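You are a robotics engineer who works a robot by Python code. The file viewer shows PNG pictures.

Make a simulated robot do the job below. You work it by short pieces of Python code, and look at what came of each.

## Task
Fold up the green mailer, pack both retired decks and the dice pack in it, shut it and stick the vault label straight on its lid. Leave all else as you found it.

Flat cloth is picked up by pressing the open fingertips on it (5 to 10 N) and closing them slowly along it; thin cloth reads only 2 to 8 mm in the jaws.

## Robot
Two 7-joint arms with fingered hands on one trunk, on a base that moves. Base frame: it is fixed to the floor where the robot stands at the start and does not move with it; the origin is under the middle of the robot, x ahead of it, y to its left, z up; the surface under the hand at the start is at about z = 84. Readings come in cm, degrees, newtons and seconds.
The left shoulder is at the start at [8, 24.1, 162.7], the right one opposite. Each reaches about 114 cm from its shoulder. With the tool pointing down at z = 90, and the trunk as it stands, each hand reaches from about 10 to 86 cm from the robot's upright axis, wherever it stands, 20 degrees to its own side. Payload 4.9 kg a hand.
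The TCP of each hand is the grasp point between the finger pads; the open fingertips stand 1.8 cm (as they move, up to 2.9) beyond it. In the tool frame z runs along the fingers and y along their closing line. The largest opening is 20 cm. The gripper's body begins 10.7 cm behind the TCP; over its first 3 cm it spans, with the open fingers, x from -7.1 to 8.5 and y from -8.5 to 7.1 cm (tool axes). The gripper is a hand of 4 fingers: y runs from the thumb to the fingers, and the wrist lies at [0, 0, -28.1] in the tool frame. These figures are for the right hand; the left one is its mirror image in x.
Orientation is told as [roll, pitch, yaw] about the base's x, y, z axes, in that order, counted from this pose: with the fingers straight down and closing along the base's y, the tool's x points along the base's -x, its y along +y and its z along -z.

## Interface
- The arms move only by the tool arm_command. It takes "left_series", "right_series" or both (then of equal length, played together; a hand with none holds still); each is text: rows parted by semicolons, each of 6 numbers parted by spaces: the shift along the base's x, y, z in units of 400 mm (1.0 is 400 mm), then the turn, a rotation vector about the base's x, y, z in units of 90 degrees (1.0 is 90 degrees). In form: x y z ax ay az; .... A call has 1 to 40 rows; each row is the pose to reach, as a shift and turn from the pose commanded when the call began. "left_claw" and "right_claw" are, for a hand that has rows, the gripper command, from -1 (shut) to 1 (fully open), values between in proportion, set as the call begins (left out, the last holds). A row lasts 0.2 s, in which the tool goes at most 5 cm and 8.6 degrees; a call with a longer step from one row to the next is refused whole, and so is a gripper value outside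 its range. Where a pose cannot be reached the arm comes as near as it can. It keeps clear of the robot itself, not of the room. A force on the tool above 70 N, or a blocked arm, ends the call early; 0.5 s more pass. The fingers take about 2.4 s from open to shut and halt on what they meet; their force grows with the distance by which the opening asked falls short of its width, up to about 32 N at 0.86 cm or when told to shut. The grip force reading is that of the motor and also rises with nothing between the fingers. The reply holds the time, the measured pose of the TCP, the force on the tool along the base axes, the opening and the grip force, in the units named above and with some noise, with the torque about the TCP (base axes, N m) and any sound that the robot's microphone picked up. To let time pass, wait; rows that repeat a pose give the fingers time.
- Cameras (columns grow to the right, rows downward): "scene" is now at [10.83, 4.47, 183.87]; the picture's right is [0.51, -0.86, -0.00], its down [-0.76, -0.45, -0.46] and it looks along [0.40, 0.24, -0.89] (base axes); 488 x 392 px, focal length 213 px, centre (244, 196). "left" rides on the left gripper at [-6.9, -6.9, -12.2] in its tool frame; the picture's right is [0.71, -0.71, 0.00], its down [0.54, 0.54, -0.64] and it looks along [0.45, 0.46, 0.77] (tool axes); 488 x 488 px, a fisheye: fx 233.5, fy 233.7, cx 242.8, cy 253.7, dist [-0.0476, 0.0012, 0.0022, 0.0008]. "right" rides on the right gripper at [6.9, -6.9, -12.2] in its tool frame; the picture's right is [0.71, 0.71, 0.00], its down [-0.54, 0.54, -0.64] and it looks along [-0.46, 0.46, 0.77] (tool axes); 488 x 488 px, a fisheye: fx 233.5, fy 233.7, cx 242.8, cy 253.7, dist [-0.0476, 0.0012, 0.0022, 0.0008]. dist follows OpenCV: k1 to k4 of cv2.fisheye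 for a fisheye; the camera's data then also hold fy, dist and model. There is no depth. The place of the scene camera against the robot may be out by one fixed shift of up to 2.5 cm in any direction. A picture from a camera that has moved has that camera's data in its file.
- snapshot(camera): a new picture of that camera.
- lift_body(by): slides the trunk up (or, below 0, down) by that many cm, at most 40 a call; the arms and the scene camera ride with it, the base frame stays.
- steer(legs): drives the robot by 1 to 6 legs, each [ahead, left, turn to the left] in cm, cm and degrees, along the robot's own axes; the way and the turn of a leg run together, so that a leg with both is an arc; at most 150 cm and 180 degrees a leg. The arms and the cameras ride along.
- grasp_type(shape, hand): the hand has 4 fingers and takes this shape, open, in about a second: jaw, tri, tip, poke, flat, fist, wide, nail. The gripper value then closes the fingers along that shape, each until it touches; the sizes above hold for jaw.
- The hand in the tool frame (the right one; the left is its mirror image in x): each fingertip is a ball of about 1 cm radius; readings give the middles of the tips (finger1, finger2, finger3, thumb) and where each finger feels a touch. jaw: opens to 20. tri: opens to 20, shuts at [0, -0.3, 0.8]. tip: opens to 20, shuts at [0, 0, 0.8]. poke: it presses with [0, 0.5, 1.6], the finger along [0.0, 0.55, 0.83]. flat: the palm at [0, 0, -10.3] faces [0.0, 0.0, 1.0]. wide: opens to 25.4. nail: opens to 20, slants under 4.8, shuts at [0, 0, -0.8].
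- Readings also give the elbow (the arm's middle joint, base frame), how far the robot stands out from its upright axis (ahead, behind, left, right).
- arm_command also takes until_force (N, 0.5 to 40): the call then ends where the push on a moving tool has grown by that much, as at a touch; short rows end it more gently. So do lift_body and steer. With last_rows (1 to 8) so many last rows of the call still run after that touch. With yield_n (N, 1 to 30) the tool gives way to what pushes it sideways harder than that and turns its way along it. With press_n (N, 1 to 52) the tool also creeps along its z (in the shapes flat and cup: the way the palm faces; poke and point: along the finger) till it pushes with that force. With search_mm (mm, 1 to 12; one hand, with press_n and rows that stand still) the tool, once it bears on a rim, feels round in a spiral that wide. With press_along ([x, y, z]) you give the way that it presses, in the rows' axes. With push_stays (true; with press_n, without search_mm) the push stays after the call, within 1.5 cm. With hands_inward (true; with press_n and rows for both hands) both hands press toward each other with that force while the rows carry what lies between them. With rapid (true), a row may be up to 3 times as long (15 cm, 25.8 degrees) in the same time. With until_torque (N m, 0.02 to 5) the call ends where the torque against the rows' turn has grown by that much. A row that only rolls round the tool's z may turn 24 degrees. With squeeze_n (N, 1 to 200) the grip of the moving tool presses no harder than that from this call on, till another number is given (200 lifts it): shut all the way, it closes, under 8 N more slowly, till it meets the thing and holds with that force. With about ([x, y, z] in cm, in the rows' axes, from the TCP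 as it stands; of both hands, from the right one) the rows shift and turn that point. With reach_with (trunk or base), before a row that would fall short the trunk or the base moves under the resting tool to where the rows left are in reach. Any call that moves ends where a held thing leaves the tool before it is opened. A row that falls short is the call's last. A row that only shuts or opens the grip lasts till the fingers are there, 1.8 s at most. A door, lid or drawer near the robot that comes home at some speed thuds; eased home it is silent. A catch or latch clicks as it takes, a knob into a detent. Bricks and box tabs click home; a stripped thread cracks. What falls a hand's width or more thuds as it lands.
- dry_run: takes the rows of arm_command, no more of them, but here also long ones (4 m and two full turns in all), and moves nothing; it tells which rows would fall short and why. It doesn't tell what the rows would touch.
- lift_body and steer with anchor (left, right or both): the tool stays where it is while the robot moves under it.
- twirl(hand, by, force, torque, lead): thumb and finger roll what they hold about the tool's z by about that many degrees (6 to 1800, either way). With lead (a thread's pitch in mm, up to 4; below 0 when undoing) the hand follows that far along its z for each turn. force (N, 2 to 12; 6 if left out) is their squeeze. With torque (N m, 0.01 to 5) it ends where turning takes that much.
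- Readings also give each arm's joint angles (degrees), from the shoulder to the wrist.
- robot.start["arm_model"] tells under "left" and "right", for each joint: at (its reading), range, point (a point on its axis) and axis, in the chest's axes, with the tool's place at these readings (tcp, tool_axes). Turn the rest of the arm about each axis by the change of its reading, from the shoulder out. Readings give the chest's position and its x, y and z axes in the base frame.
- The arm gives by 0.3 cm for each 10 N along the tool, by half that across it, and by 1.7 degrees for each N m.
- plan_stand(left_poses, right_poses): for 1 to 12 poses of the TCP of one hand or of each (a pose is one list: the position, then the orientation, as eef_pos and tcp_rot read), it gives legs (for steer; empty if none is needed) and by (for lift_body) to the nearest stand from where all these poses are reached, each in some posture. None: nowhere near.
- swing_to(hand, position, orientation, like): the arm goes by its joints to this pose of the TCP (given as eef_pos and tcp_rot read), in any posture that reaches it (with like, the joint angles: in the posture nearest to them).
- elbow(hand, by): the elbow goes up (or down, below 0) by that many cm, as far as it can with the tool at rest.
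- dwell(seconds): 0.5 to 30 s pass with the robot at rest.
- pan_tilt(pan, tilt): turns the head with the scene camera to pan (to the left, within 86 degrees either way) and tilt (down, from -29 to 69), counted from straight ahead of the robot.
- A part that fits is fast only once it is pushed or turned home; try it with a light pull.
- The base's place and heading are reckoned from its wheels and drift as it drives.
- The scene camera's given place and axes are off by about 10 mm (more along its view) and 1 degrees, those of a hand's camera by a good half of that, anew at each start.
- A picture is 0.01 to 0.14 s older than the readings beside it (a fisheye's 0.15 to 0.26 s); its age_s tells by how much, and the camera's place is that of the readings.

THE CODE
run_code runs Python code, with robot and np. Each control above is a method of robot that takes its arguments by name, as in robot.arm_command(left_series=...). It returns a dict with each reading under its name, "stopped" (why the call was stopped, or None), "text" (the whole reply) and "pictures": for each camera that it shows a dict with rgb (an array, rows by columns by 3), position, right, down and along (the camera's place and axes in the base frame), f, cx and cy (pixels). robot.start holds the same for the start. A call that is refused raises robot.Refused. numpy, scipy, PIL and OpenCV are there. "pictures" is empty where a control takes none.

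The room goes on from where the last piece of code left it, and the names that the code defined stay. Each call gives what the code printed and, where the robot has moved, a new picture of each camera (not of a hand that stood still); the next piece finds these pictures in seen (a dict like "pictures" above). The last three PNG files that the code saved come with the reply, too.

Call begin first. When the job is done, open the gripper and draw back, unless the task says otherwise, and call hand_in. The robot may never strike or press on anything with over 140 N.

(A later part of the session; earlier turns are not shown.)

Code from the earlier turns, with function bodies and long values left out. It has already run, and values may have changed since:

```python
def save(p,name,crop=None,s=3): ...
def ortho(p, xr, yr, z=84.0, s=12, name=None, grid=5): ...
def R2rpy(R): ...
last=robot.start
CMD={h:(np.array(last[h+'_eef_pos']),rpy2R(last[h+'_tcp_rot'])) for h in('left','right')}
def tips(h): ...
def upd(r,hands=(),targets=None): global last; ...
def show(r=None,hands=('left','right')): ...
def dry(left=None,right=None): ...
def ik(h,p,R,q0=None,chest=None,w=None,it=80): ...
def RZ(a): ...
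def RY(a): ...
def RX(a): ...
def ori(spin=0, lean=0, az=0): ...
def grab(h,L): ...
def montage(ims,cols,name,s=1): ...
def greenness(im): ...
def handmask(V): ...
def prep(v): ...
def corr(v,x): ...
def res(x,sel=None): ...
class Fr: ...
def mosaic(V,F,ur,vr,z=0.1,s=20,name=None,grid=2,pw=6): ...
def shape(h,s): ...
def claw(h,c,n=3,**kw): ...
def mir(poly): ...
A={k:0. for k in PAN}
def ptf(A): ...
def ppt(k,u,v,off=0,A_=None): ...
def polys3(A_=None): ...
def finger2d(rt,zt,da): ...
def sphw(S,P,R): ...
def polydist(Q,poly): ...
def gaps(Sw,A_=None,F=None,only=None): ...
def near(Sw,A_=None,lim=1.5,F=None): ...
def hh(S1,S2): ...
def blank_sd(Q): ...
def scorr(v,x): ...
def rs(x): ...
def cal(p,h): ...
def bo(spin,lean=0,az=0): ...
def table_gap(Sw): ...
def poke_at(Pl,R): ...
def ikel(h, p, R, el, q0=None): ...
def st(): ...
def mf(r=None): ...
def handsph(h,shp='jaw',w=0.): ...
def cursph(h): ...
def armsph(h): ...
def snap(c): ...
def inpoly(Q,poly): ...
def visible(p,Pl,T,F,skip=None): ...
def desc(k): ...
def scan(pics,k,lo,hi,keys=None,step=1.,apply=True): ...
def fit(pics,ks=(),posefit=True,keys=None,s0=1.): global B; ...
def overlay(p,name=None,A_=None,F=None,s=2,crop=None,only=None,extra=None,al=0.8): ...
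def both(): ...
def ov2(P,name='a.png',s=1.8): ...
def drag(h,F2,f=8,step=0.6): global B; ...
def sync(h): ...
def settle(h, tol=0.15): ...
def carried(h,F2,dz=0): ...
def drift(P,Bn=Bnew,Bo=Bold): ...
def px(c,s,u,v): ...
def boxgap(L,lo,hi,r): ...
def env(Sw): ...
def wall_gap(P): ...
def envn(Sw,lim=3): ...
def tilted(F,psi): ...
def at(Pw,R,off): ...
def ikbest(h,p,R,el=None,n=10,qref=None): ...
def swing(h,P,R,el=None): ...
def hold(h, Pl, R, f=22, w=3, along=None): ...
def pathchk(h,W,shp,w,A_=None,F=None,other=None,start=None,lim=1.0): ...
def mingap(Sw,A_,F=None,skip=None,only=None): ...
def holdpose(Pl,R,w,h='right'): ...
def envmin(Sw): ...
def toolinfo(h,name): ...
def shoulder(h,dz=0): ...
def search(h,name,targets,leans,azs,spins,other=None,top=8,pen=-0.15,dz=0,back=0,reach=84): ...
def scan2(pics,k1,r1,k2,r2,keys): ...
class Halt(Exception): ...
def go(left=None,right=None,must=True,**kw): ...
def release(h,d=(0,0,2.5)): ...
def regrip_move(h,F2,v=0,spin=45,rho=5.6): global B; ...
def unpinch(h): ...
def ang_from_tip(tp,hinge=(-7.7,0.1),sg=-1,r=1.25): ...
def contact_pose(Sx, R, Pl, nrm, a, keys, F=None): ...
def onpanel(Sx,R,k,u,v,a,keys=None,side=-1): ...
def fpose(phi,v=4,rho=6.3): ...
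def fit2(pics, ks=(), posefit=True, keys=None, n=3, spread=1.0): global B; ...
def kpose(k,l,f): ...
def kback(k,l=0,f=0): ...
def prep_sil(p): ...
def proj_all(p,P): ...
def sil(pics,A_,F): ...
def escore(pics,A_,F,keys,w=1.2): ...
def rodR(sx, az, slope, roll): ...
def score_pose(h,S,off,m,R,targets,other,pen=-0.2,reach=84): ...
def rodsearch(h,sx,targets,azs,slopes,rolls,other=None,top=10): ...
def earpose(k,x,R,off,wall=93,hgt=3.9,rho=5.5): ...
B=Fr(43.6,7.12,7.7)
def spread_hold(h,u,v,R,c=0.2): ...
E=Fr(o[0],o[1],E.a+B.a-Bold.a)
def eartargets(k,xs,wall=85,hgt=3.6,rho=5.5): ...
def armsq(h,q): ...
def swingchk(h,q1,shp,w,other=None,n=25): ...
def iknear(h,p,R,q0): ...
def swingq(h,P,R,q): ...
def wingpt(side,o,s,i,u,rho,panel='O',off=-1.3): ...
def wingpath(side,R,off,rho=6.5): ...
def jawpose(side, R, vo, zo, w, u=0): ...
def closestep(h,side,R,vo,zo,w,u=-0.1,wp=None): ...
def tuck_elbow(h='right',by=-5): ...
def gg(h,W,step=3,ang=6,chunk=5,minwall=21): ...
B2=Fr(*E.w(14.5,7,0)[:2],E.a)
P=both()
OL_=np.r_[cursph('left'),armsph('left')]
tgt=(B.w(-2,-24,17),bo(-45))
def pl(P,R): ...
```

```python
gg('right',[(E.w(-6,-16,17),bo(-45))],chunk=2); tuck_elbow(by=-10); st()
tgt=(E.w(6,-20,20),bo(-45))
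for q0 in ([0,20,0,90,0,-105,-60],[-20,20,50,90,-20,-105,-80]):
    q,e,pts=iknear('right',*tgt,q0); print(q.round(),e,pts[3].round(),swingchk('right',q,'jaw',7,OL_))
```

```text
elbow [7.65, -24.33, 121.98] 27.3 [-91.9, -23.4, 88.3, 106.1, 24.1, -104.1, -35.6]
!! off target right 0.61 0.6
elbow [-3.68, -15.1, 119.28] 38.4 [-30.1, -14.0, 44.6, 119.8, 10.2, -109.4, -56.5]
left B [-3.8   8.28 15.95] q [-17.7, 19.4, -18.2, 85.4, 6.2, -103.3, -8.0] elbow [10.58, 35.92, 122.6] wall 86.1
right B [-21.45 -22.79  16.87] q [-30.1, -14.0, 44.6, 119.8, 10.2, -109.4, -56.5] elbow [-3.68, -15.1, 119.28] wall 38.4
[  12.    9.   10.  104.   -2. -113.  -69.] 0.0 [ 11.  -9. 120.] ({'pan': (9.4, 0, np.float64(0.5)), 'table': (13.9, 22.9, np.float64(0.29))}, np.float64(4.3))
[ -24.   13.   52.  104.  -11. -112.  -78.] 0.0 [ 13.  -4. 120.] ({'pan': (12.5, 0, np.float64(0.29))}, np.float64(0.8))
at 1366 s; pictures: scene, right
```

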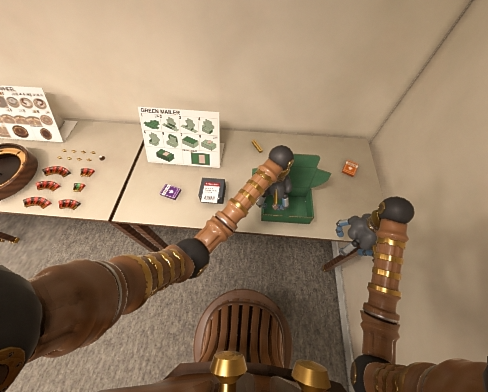

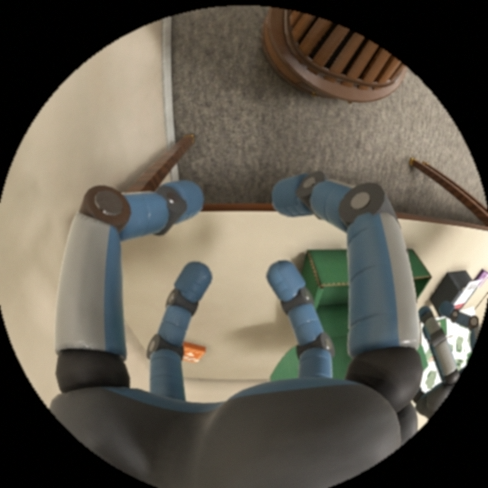

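```python
tgt=(E.w(6,-24,20),bo(-45))
q,e,pts=iknear('right',*tgt,[0,20,0,90,0,-105,-60]); print(q.round(),swingchk('right',q,'jaw',7,OL_))
swingq('right',*tgt,q)
W=[(E.w(4,28,19),None),(E.w(4,42,20),None)]
pathchk('left',W,'jaw',6,lim=6)
go(left=W,step=3,quiet=True); st()
for h in ('left','right'):
    S=cursph(h); S2=S.copy(); worst=9
    for d in np.arange(0,20,1.):
        S2[:,:3]=S[:,:3]+E.R@np.array([d,0,0]); worst=min(worst,mingap(S2,A).min(),min(v[0] for v in env(S2).values()))
    print(h,worst)
```

```text
[  16.   11.   11.  102.   -2. -113.  -74.] ({'pan': (10.0, 0, np.float64(0.46)), 'table': (13.7, 22.9, np.float64(0.29))}, np.float64(4.9))
None [50.33, -22.13, 103.9] [14.0, 10.5, 13.1, 102.7, -2.5, -112.9, -74.7] [12.13, -9.4, 120.19]
{'F': (5.9, 22.9, 0), 'OL': (5.73, 32.9, 0), 'SL': (5.73, 2.9, 0), 'IL': (5.75, 2.9, 0)}
left B [-9.77 35.71 19.89] q [1.5, 0.7, -6.4, 114.0, 0.6, -114.3, -39.2] elbow [-3.02, 40.51, 118.68] wall 93.0
right B [ -9.22 -30.83  20.01] q [14.0, 10.5, 13.1, 102.5, -2.6, -112.8, -74.7] elbow [12.29, -9.68, 120.28] wall 40.9
left 9
right 7.299113397570175
at 1372 s; pictures: scene, right, left
```

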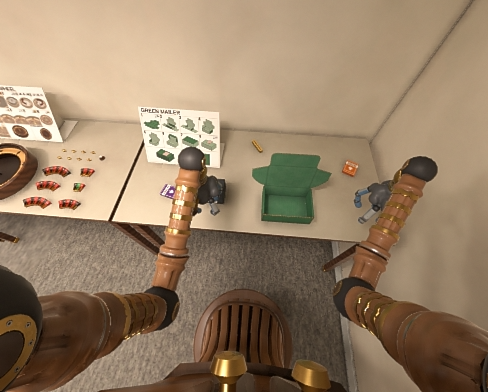

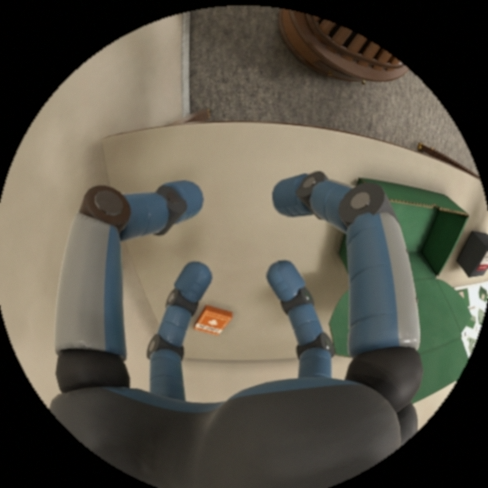

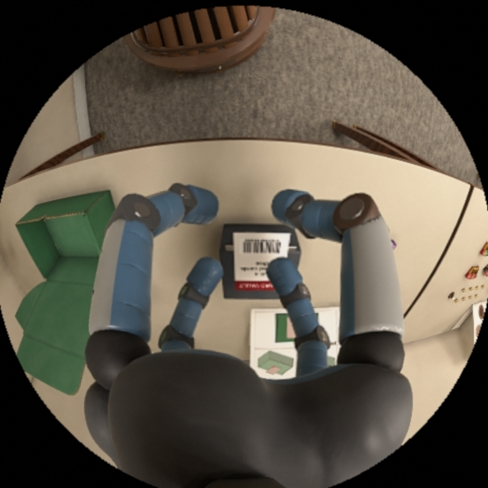

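```python
r=robot.steer(legs=[[18,0,0]]); upd(r,['left','right']); show(r)
print([l for l in last['text'].split('\n') if 'stands out' in l or 'robot x' in l or 'chest' in l])
P=both(); fit2(P,['K','lid'],n=3,spread=2); ov2(P); print(E.l(B.w(0,0,0)))
```

```text
t 1374.4 stopped: None
  left [54.38, 45.99, 103.76] [0.3, -0.2, -125.0] F [-0.4, -0.3, -0.4] T [0.02, 0.04, 0.0] w 6.03 ff 0.2
  right [68.0, -19.14, 103.79] [-0.2, 0.2, -33.7] F [1.0, 0.7, -0.4] T [-0.02, 0.01, 0.02] w 7.02 ff 0.1
  > stops so far: 1
['robot x, y, heading: [5.95, 17.6, 9.4]', 'stands out: [62.8, 30.0, 32.0, 54.1]', 'chest position: [6.69, 17.59, 163.3]', 'chest axes: [[0.9866, 0.1628, -0.0042], [-0.1628, 0.9867, 0.0007], [0.0043, 0.0, 1.0]]']
373 [53.61  9.95] 10.4 {'K': 88.1, 'lid': -2.5}
375 [53.57  9.97] 10.4 {'K': 87.7, 'lid': -1.7}
352 [53.58  9.97] 10.4 {'K': 89.4, 'lid': -4.6}
[14.78  6.85  0.  ]
at 1374 s; pictures: scene, right, left, a.png
```

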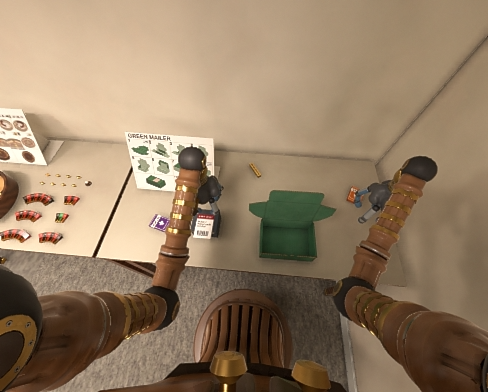

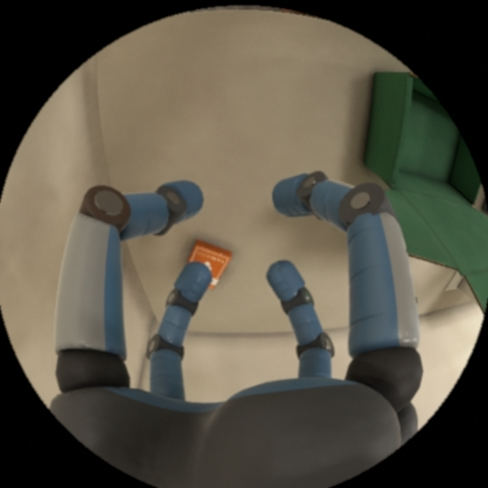

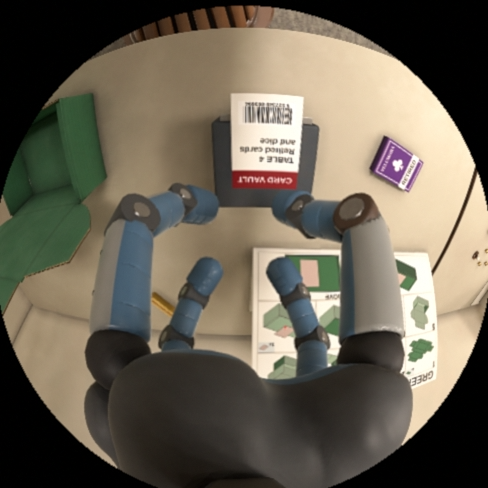

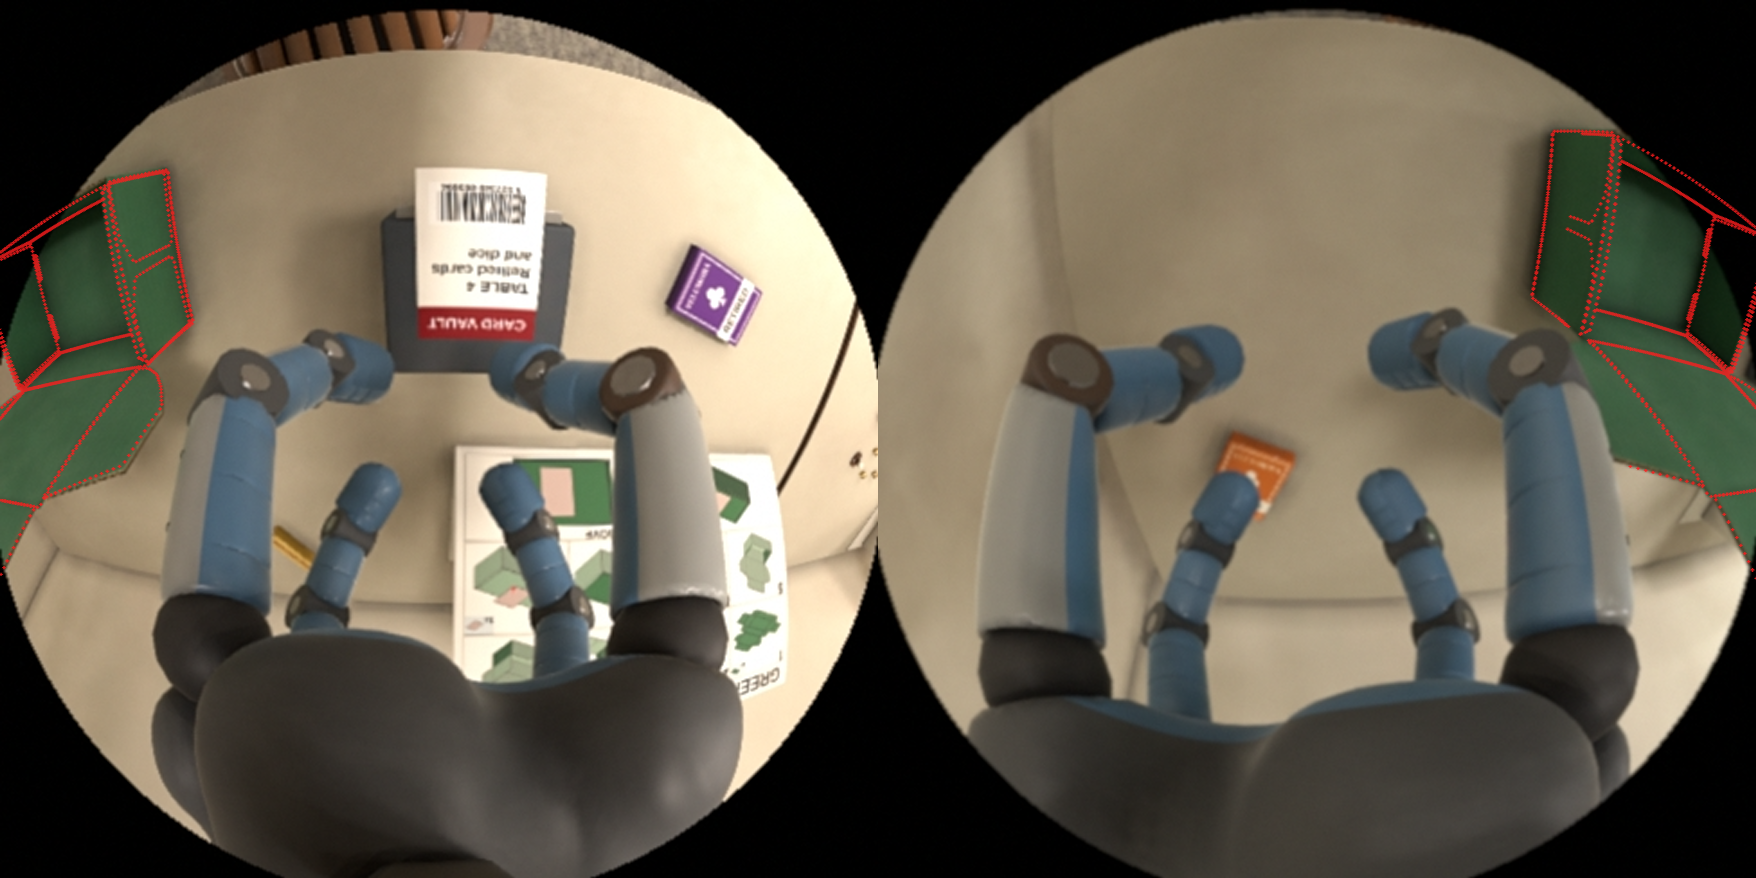

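```python
Wl=[(E.w(32,35,18),ori(-125))]; Wr=[(E.w(33,-25,18),ori(-50))]
pathchk('left',Wl,'jaw',6,lim=6); pathchk('right',Wr,'jaw',7,lim=8)
go(left=Wl,right=Wr,step=2.5,quiet=True); st()
r=robot.lift_body(by=-15,anchor='both'); upd(r,['left','right']); print(r['stopped']); st()
Wl=[(E.w(45,29,15),ori(-110))]; Wr=[(E.w(39,-27,14),ori(-57))]
pathchk('left',Wl,'jaw',6,lim=6); pathchk('right',Wr,'jaw',7,lim=8)
go(left=Wl,right=Wr,step=2.5,quiet=True); st()
r=robot.lift_body(by=-15,anchor='both'); upd(r,['left','right']); print(r['stopped']); st()
for h in ('left','right'): print(h,near(armsph(h),lim=12),envn(armsph(h),15))
P=both()
```

```text
{'DL': (5.19, 20.9, 0), 'card': (5.8, 0.9, 0)}
{'DR': (6.82, 1.2, 0)}
left B [17.16 28.04 18.19] q [-3.6, 13.9, -9.6, 95.5, 2.4, -108.8, -30.6] elbow [24.73, 43.45, 121.13] wall 91.0
right B [ 17.88 -31.79  18.24] q [11.7, 20.6, 13.9, 86.4, -5.0, -106.3, -56.6] elbow [37.33, -6.39, 122.5] wall 39.8
None
left B [17.44 28.01 18.27] q [-3.7, 15.6, -9.5, 99.8, 2.7, -114.9, -30.3] elbow [26.06, 43.74, 116.61] wall 91.1
right B [ 17.94 -31.72  18.13] q [11.5, 22.2, 14.0, 90.7, -5.6, -112.0, -57.2] elbow [38.47, -6.39, 118.77] wall 39.6
{'DL': (5.48, 20.9, 0), 'card': (3.6, 0.9, 0)}
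{}
left B [30.29 21.95 14.83] q [-10.0, 33.1, -7.0, 68.3, 3.9, -100.9, -12.9] elbow [37.59, 41.97, 123.59] wall 87.3
right B [ 24.17 -34.11  14.08] q [12.5, 29.6, 14.8, 73.7, -7.2, -101.8, -50.6] elbow [43.13, -7.21, 121.83] wall 37.9
None
left B [30.29 21.87 14.98] q [-9.9, 36.4, -6.7, 78.4, 4.4, -114.2, -12.4] elbow [39.53, 41.88, 114.09] wall 86.9
right B [ 24.29 -34.17  14.13] q [12.2, 33.3, 14.5, 83.5, -8.6, -115.2, -51.8] elbow [45.46, -7.07, 112.42] wall 37.7
left {} {'card': (14.9, 70.0)}
right {'DR': (11.49, 70.0, [40.8, -22.4, 8.2]), 'T': (10.6, 70.0, [40.8, -22.8, 7.6])} {'rwall': (14.5, 70.0)}
at 1382 s; pictures: scene, right, left
```

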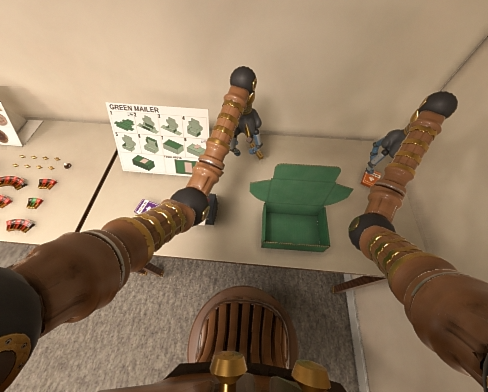

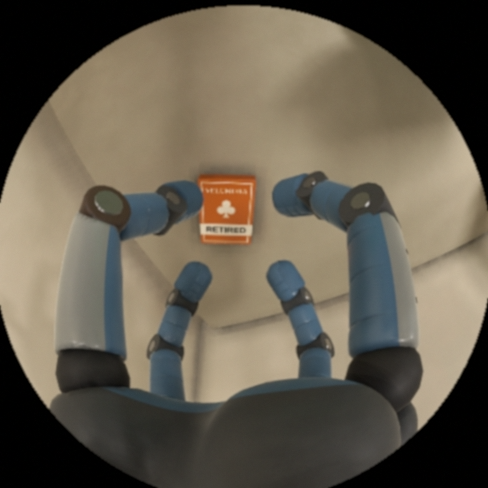

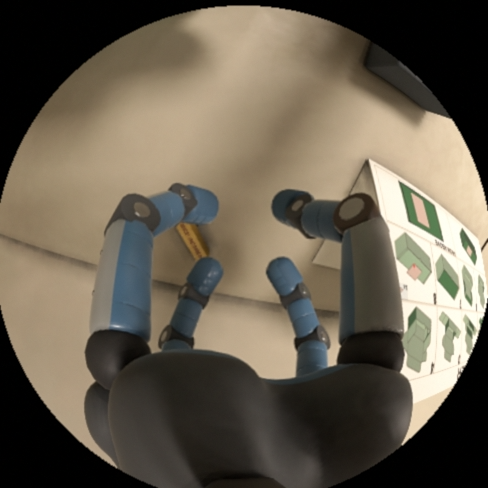

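```python
print(last['chest position'])
Wl=[(E.w(50,26,10),ori(-90))]; Wr=[(E.w(42,-28.5,9),ori(-57))]
pathchk('left',Wl,'jaw',6,lim=6); pathchk('right',Wr,'jaw',7,lim=8)
print(dry(left=Wl,right=Wr)['text'].split('\n')[0])
Pr0=P[1]; Pl0=P[0]
go(left=Wl,right=Wr,right_claw=0.4,left_claw=0.0,step=1.5,hold=3,quiet=True); st()
P=both()
ortho(P[0],(81,101),(25,45),z=86,s=40,name='a.png',grid=2); ortho(P[1],(78,98),(-31,-11),z=86,s=40,name='b.png',grid=2)
```

```text
[6.72, 17.7, 147.48]
{}
{'table': (7.0, 2.9, 0)}
every row is in reach
left fingertips at the last pose, as now bent (base frame): [[84.8, 31.0, 93.2], [88.8, 35.0, 93.2], [84.8, 39.0, 93.2], [80.8, 35.0, 93.2]]
right fingertips at the last pose, as now bent (base frame): [[83.9, -16.2, 92.3], [90.1, -17.6, 92.2], [88.9, -23.8, 92.3], [82.7, -22.4, 92.3]]
every row is in reach
left B [35.38 19.05  9.88] q [-13.9, 42.8, -2.5, 59.7, 1.9, -102.0, 6.7] elbow [43.1, 39.71, 117.61] wall 84.2
right B [ 27.   -35.38   9.04] q [13.4, 35.6, 14.4, 72.1, -8.5, -106.4, -51.3] elbow [46.86, -7.7, 113.25] wall 36.8
at 1385 s; pictures: scene, right, left, a.png, b.png
```

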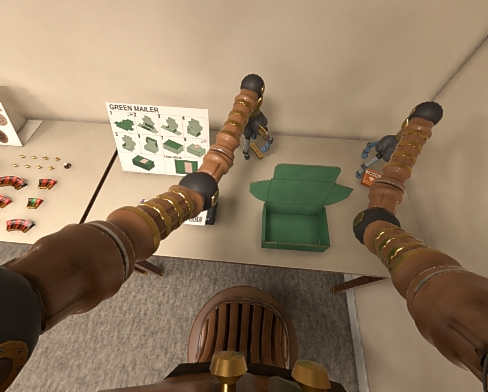

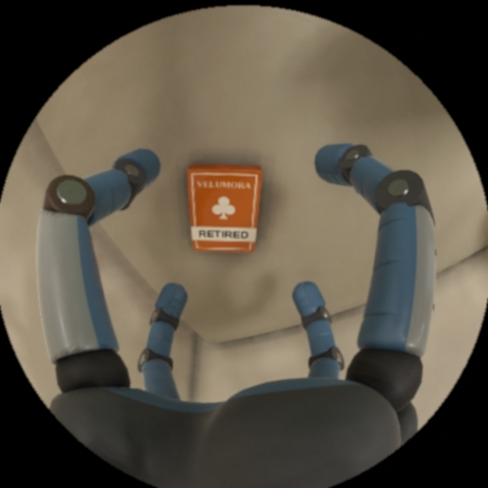

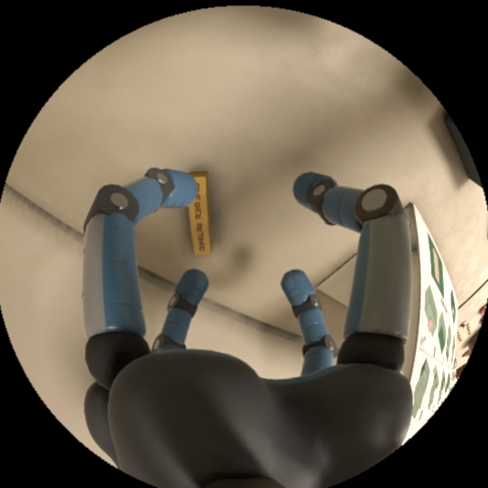

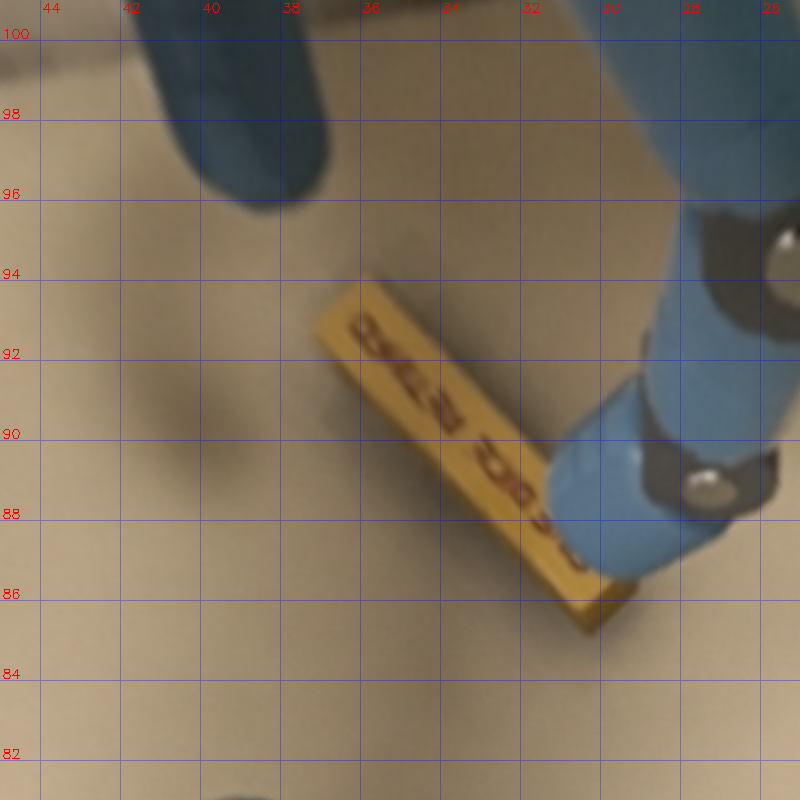

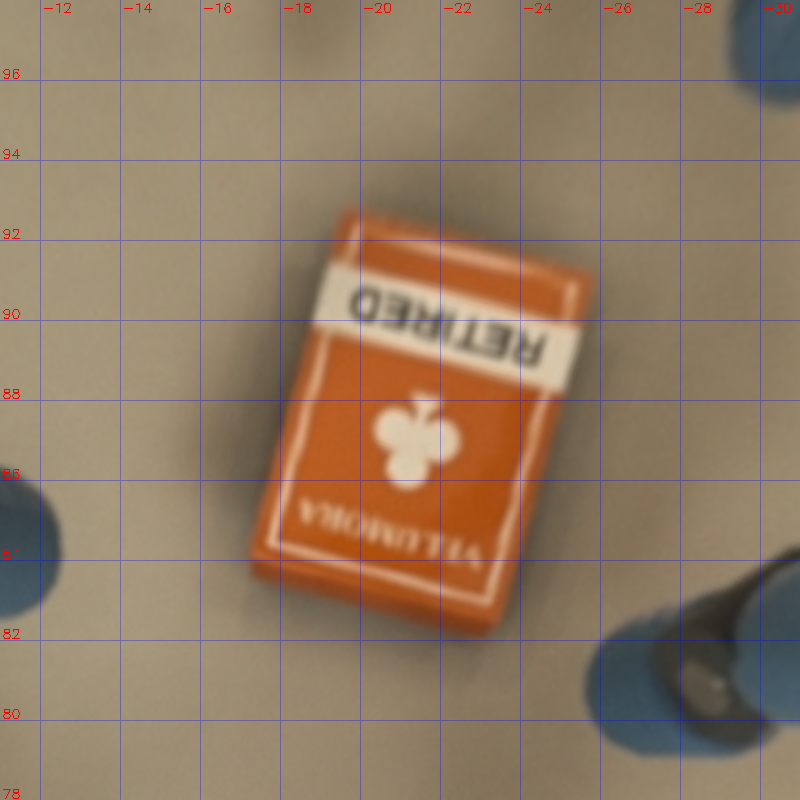

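```python
Rd=ori(-91.6); Ro=ori(-105)
cd=np.array([89.93,33.15]); co=np.array([87.64,-21.6])
Wl=[(np.r_[cd,91],Rd)]; Wr=[(np.r_[co,91],Ro)]
pathchk('left',Wl+[(np.r_[cd,86.1],Rd)],'jaw',8,lim=8); pathchk('right',Wr+[(np.r_[co,86.1],Ro)],'jaw',14,lim=8)
print(dry(left=Wl+[(np.r_[cd,86.1],Rd)],right=Wr+[(np.r_[co,86.1],Ro)])['text'].split('\n')[0])
go(left=Wl,right=Wr,left_claw=-0.2,step=1.5,hold=3,quiet=True); settle('left'); settle('right'); st()
for h in ('left','right'): print(h,near(armsph(h),lim=10),envn(armsph(h),12))
P=both()
ortho(P[0],(81,101),(25,45),z=86,s=40,name='a.png',grid=2); ortho(P[1],(78,98),(-31,-11),z=86,s=40,name='b.png',grid=2)
```

```text
{'table': (0.1, 2.9, 1), 'bwall': (5.1, 10.9, 0)}
{'table': (0.1, 2.9, 1), 'rwall': (6.0, 21.9, 0)}
left hand would fall short: row 4 (row 4: the arm is stretched; short by 0.8 cm and 0.0 degrees; the last pose is in reach with the trunk moved by -5.0 cm; with reach_with the robot looks for a place from which the rows are in reach)
left fingertips at the last pose, as now bent (base frame): [[89.7, 27.3, 85.3], [95.8, 33.0, 85.3], [90.0, 39.2, 85.3], [84.0, 33.3, 85.3]]
right fingertips at the last pose, as now bent (base frame): [[89.6, -13.8, 85.4], [95.1, -23.6, 85.3], [85.4, -29.2, 85.4], [79.8, -19.5, 85.4]]
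left hand would fall short: row 4 (row 4: the arm is stretched; short by 0.8 cm and 0.0 degrees; the last pose is in reach with the trunk moved by -5.0 cm; with reach_with the robot looks for a place from which the rows are in reach)
left B [40.   16.31  6.93] q [-15.4, 54.5, -2.6, 33.6, 2.4, -87.9, 5.8] elbow [48.52, 38.59, 124.88] wall 82.1
right B [ 27.79 -37.13   6.97] q [9.6, 38.1, 23.7, 66.9, -14.7, -101.7, -7.5] elbow [48.4, -6.76, 114.55] wall 37.5
left {} {'bwall': (10.3, 70.0)}
right {'DR': (9.66, 70.0, [39.8, -23.6, 4.9]), 'T': (9.37, 70.0, [39.2, -22.2, 6.9])} {'rwall': (11.7, 70.0)}
at 1390 s; pictures: scene, right, left, a.png, b.png
```

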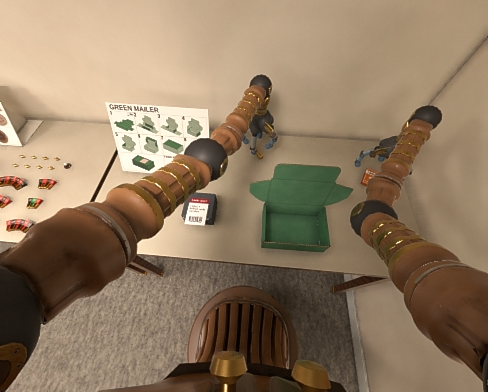

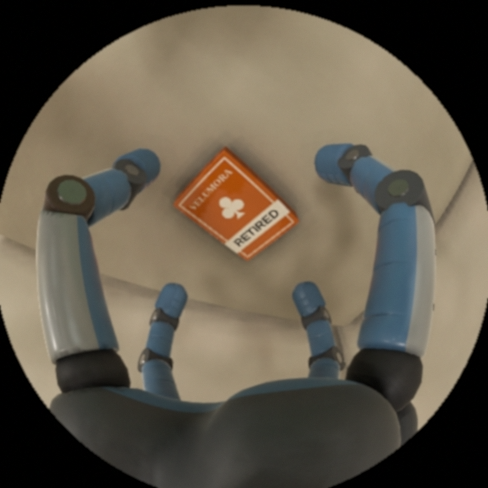

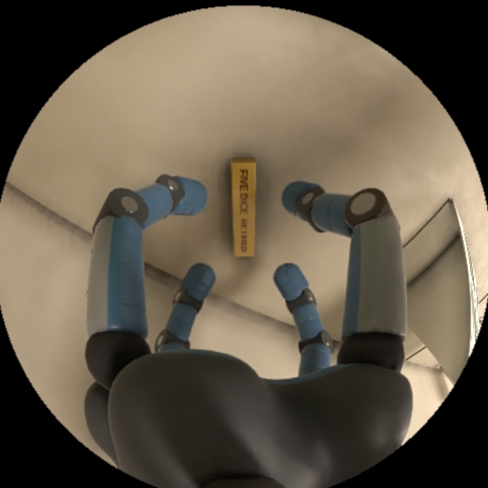

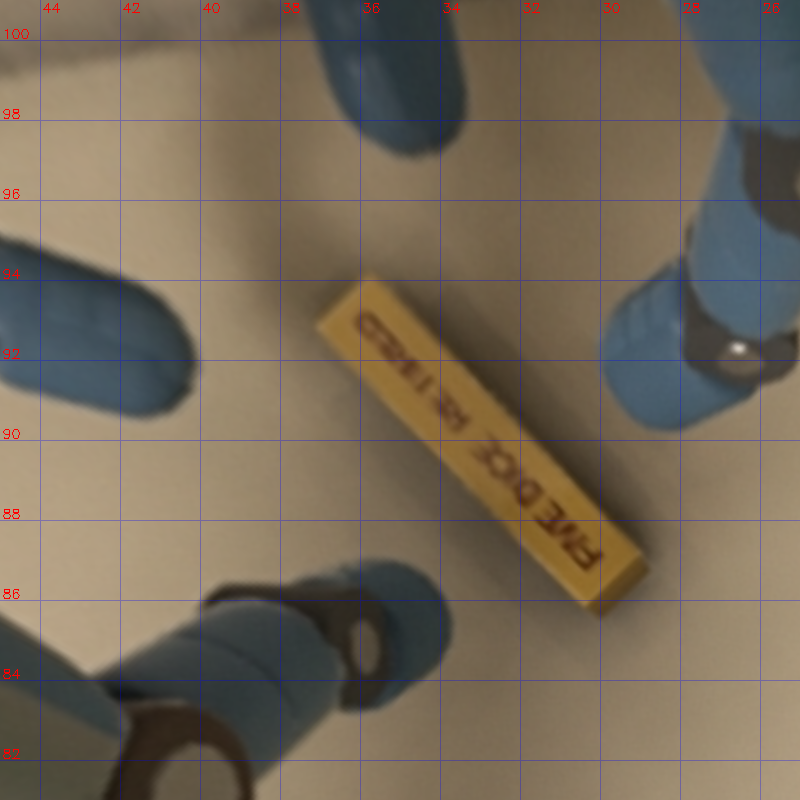

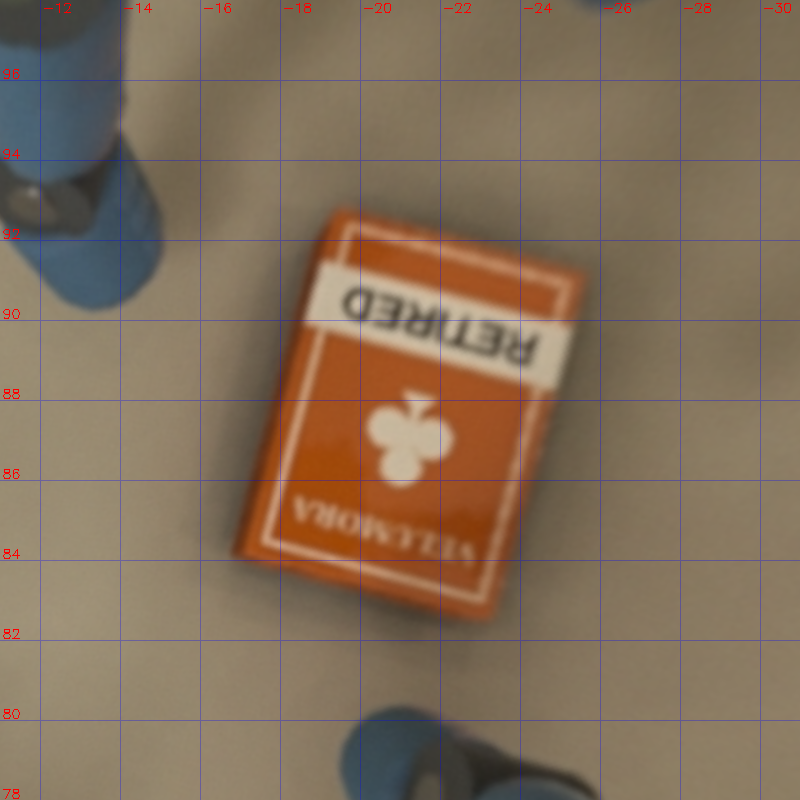

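```python
r=robot.lift_body(by=-6,anchor='both'); upd(r,['left','right']); print(r['stopped'],last['chest position']); st()
co=np.array([87.68,-21.5]); cd=np.array([89.97,33.15])
r=go(left=(np.r_[cd,86.15],Rd),right=(np.r_[co,86.15],Ro),left_claw=-0.4,right_claw=0.25,step=0.7,until_force=4,hold=3,quiet=True); print(mf()); st()
print(tips('left').round(1).tolist(),tips('right').round(1).tolist())
for h in ('left','right'): print(h,near(armsph(h),lim=10),envn(armsph(h),12))
```

```text
None [6.74, 17.54, 141.52]
left B [39.89 16.28  7.17] q [-15.3, 53.4, -2.2, 44.1, 2.0, -97.2, 5.9] elbow [48.15, 38.62, 118.14] wall 82.2
right B [ 27.8  -37.14   7.01] q [9.1, 40.0, 23.6, 72.3, -15.8, -108.7, -8.6] elbow [49.53, -6.3, 109.59] wall 37.7
{'left': [0.09, -0.61, -0.19], 'right': [0.09, -0.31, -0.11]}
left B [40.17 16.1   2.03] q [-15.6, 54.3, -2.3, 35.6, 1.9, -89.2, 5.9] elbow [48.62, 38.18, 118.93] wall 81.7
right B [ 27.99 -36.88   1.99] q [9.4, 38.5, 23.9, 67.8, -15.0, -102.9, -7.6] elbow [48.57, -6.76, 109.07] wall 37.4
[[90.1, 29.1, 85.3], [94.0, 32.9, 85.3], [90.3, 37.1, 85.2], [86.2, 33.2, 85.2]] [[89.6, -14.4, 85.1], [94.7, -23.2, 85.2], [85.9, -28.1, 85.1], [80.8, -19.4, 85.2]]
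left {} {'bwall': (10.4, 70.0)}
right {'lid': (8.77, 70.0, [33.7, -22.3, 6.5]), 'DR': (5.24, 70.0, [34.3, -23.7, 4.5]), 'T': (8.96, 70.0, [33.7, -22.3, 6.5])} {'rwall': (11.5, 70.0)}
at 1395 s; pictures: scene, right, left
```

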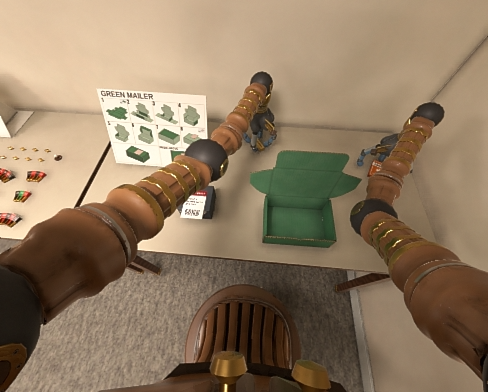

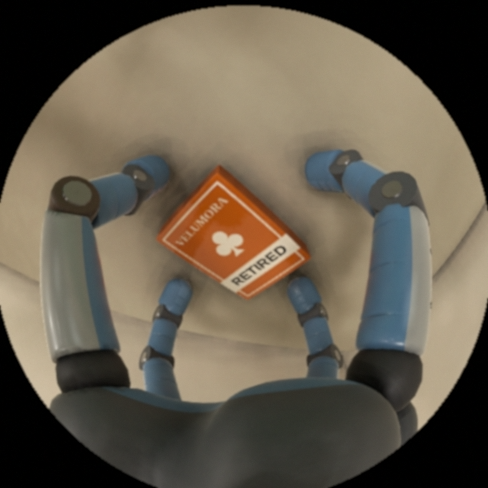

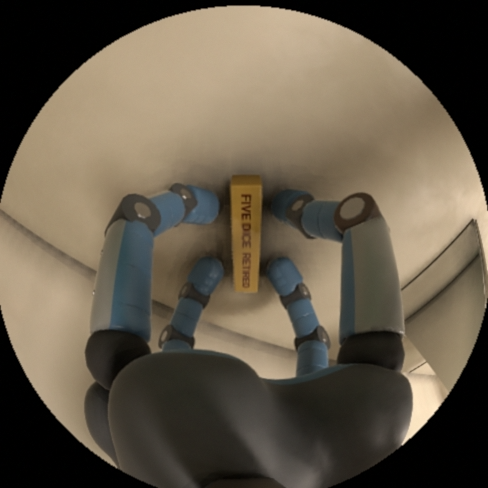

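```python
r=go(left=(None,None),right=(None,None),left_claw=-1,right_claw=-1,squeeze_n=10,hold=10,quiet=True); show(r)
print(last['left_fingertips'],last['right_fingertips'])
r=go(left=(CMD['left'][0]+[0,0,2.5],None),right=(CMD['right'][0]+[0,0,2.5],None),step=0.5,hold=4,quiet=True); show(r)
print(last['left_fingertips'],last['right_fingertips'])
```

```text
t 1398.4 stopped: None
  left [90.18, 33.04, 85.99] [0.2, 0.0, -91.6] F [0.4, 0.8, -0.1] T [0.01, 0.02, -0.01] w 3.08 ff 9.7
  right [87.76, -21.28, 86.01] [0.1, -0.1, -105.0] F [-0.4, -0.6, 0.0] T [-0.01, -0.01, -0.02] w 8.0 ff 10.4
  > left_mean force: [0.0, -0.2, -0.02]
  > left_touch: [[-1.95, -0.3, 0.65], [0.29, 1.85, 0.6], [1.52, 0.31, 0.62], [-0.5, -1.73, 0.75]]
  > right_mean force: [-0.04, -0.01, 0.06]
  > right_touch: [[2.9, 0.03, 0.8], [0.02, 4.59, 0.76], [-3.76, -0.04, 0.88], [-0.04, -4.71, 0.81]]
  > left joints allow a turn about the tool's z of: [180.0, -170.0]
  > right joints allow a turn about the tool's z of: [200.0, -180.0]
  > stops so far: 1
[[-2.25, 0.16, 0.66], [-0.16, 2.16, 0.66], [2.11, -0.16, 0.6], [0.04, -2.24, 0.71]] [[3.61, -0.17, 0.8], [0.03, 5.34, 0.78], [-4.43, -0.05, 0.88], [-0.05, -5.29, 0.87]]
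t 1400.7 stopped: None
  left [90.01, 33.07, 88.5] [0.2, 0.0, -91.6] F [0.7, -0.7, -0.5] T [0.02, 0.02, 0.0] w 3.07 ff 10.1
  right [87.68, -21.39, 88.58] [0.2, -0.1, -105.0] F [-0.6, -0.5, -1.6] T [-0.03, -0.02, -0.04] w 7.96 ff 9.7
  > left_mean force: [0.13, -0.06, -0.56]
  > left_touch: [[-1.96, -0.25, 0.66], [0.32, 1.77, 0.61], [1.75, 0.37, 0.57], [-0.44, -1.71, 0.75]]
  > right_mean force: [-0.11, 0.12, -0.75]
  > right_touch: [[2.93, 0.07, 0.81], [-0.04, 4.64, 0.81], [-3.66, -0.03, 0.82], [0.02, -4.55, 0.74]]
  > left joints allow a turn about the tool's z of: [190.0, -170.0]
  > right joints allow a turn about the tool's z of: [200.0, -180.0]
  > stops so far: 1
[[-2.29, 0.3, 0.71], [-0.09, 2.22, 0.55], [2.11, -0.16, 0.6], [0.04, -2.24, 0.71]] [[3.64, 0.04, 0.81], [0.03, 5.34, 0.78], [-4.43, -0.05, 0.88], [-0.05, -5.29, 0.87]]
at 1401 s; pictures: scene, right, left
```

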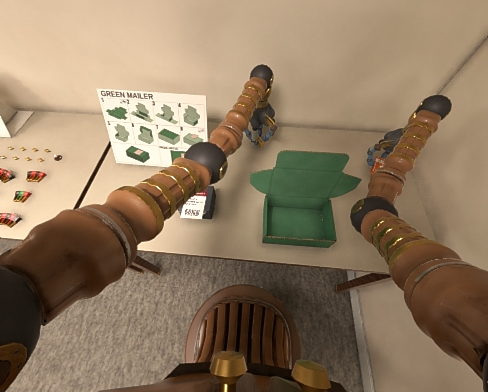

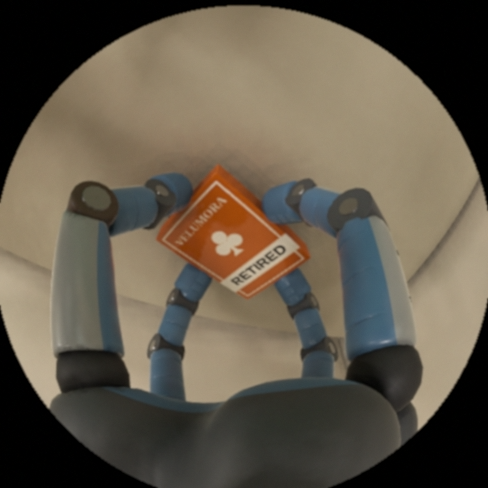

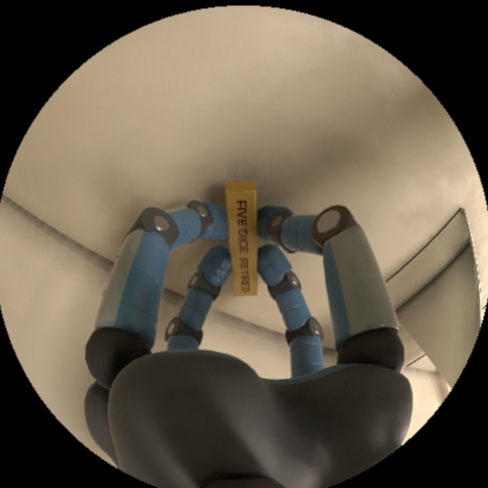

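```python
go(left=[(np.r_[cd,95],Rd),(E.w(47,28,14),ori(-100))],right=[(np.r_[co,94],Ro),(E.w(40,-27,12),ori(-80))],step=1.5,quiet=True); st()
r=robot.lift_body(by=12,anchor='both'); upd(r,['left','right']); print(r['stopped'],last['chest position'])
Wl=[(E.w(33,34,16),ori(-120))]; Wr=[(E.w(31,-25,16),ori(-45))]
pathchk('left',Wl,'jaw',3,lim=6); pathchk('right',Wr,'jaw',9,lim=8)
go(left=Wl,right=Wr,step=1.5,quiet=True); st()
r=robot.lift_body(by=12,anchor='both'); upd(r,['left','right']); print(r['stopped'],last['chest position'])
r=robot.steer(legs=[[-12,0,0]]); upd(r,['left','right']); show(r); st()
print(last['left_fingertips'],last['right_fingertips'])
```

```text
left B [32.35 20.79 13.79] q [-0.1, 43.8, -24.2, 76.1, 18.4, -115.7, 7.3] elbow [43.62, 46.55, 111.84] wall 90.8
right B [ 25.01 -33.82  11.79] q [-2.7, 40.9, 38.1, 84.2, -26.2, -115.8, -40.8] elbow [49.29, -0.79, 109.92] wall 43.2
None [6.78, 17.74, 153.45]
{'DL': (5.68, 20.9, 0), 'card': (4.9, 0.9, 0)}
{'DR': (6.12, 0.9, 0)}
left B [18.3  27.1  16.17] q [25.1, 25.0, -48.6, 100.1, 20.6, -115.6, -9.5] elbow [29.25, 52.19, 114.19] wall 98.9
right B [ 16.   -32.05  16.15] q [-4.9, 24.4, 36.6, 96.8, -16.1, -115.4, -71.8] elbow [39.21, -1.97, 113.97] wall 43.8
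None [6.6, 17.82, 165.37]
t 1414.4 stopped: None
  left [54.5, 38.0, 100.29] [0.1, 0.1, -120.1] F [-0.1, -0.2, -1.5] T [0.01, 0.01, -0.03] w 3.16 ff 9.8
  right [62.84, -20.52, 100.19] [-0.2, -0.4, -45.3] F [0.9, 0.2, -0.8] T [0.02, 0.02, -0.02] w 7.96 ff 9.6
  > left_touch: [[-1.83, -0.16, 0.67], [0.32, 1.88, 0.57], [1.67, 0.31, 0.61], [-0.53, -1.66, 0.71]]
  > right_touch: [[2.89, 0.03, 0.8], [0.17, 4.78, 0.82], [-3.66, 0.02, 0.84], [-0.05, -4.47, 0.6]]
  > stops so far: 1
left B [ 5.95 27.4  16.29] q [27.0, 20.5, -51.9, 88.7, 16.2, -101.0, -13.2] elbow [14.44, 48.89, 124.36] wall 98.2
right B [  3.63 -31.66  16.19] q [-6.6, 20.6, 39.7, 85.1, -13.4, -100.5, -69.3] elbow [24.54, -4.1, 124.97] wall 44.3
[[-2.29, 0.3, 0.71], [-0.09, 2.22, 0.55], [2.11, -0.16, 0.6], [0.04, -2.24, 0.71]] [[3.64, 0.04, 0.81], [0.08, 5.39, 0.81], [-4.43, -0.05, 0.88], [-0.02, -5.21, 0.74]]
at 1414 s; pictures: scene, right, left
```

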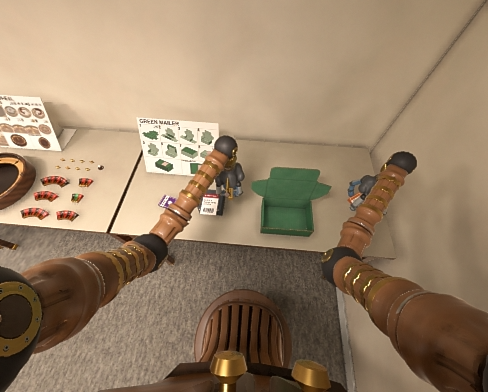

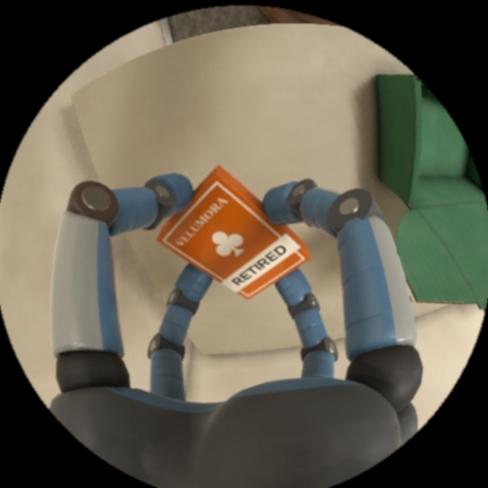

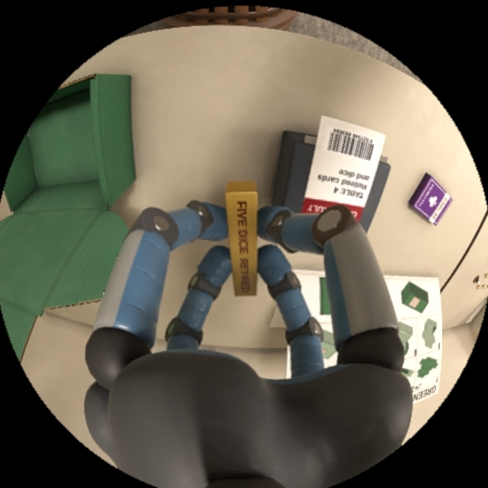

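```python
P=both(); fit2(P,['K','lid'],n=3,spread=2)
Wl=[(B.w(-2,26,14),bo(-135)),(B.w(-1,4,13),bo(-135))]; Wr=[(B.w(-2,-24,14),bo(-45))]
pathchk('left',Wl,'jaw',3,lim=4); pathchk('right',Wr,'jaw',9,lim=6)
go(left=Wl[0],right=Wr,step=2,quiet=True)
go(left=Wl[1],step=2,hold=2,quiet=True); st()
P=both(); fit2(P,['F','K','lid'],n=3,spread=1); ov2(P)
for w in (3,5,8,10,12):
    S=sphw(handsph('left','jaw',w),B.w(0,0,2.2),bo(-135)); L=B.l(S[:,:3]); m=L[:,2]-S[:,3]<8.3; print(w,(np.abs(L[m,:2])+S[m,3:4]).max(0))
```

```text
392 [53.21  9.8 ] 10.6 {'K': 87.4, 'lid': -1.7}
376 [52.99  9.73] 10.3 {'K': 89.7, 'lid': -4.9}
332 [52.98  9.78] 10.1 {'K': 92.5, 'lid': -10.0}
{'FL': (3.5, 32.9, 1), 'OL': (2.81, 2.9, 1), 'SL': (2.79, 2.9, 1), 'IL': (2.8, 2.9, 1), 'lid': (3.76, 10.9, 1), 'DL': (3.11, 10.9, 0)}
{'DR': (2.99, 10.9, 0)}
left B [-0.73  3.84 12.6 ] q [0.2, 26.2, -54.7, 78.0, 21.0, -93.4, 9.2] elbow [20.18, 40.98, 126.26] wall 89.4
right B [ -2.16 -24.1   14.13] q [-15.1, 7.0, 36.6, 97.1, -4.1, -102.3, -68.6] elbow [14.82, -5.69, 121.3] wall 44.4
146 [53.16  9.75] 10.8 {'F': 89.4, 'K': 87.7, 'lid': -1.1}
153 [53.11  9.74] 10.5 {'F': 90.0, 'K': 86.4, 'lid': 1.2}
146 [53.16  9.73] 10.5 {'F': 89.8, 'K': 88.8, 'lid': -4.0}
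3 [5.9 5.9]
5 [6.41 6.41]
8 [6.98 6.98]
10 [7.2 7.2]
12 [7.44 7.44]
at 1421 s; pictures: scene, right, left, a.png
```

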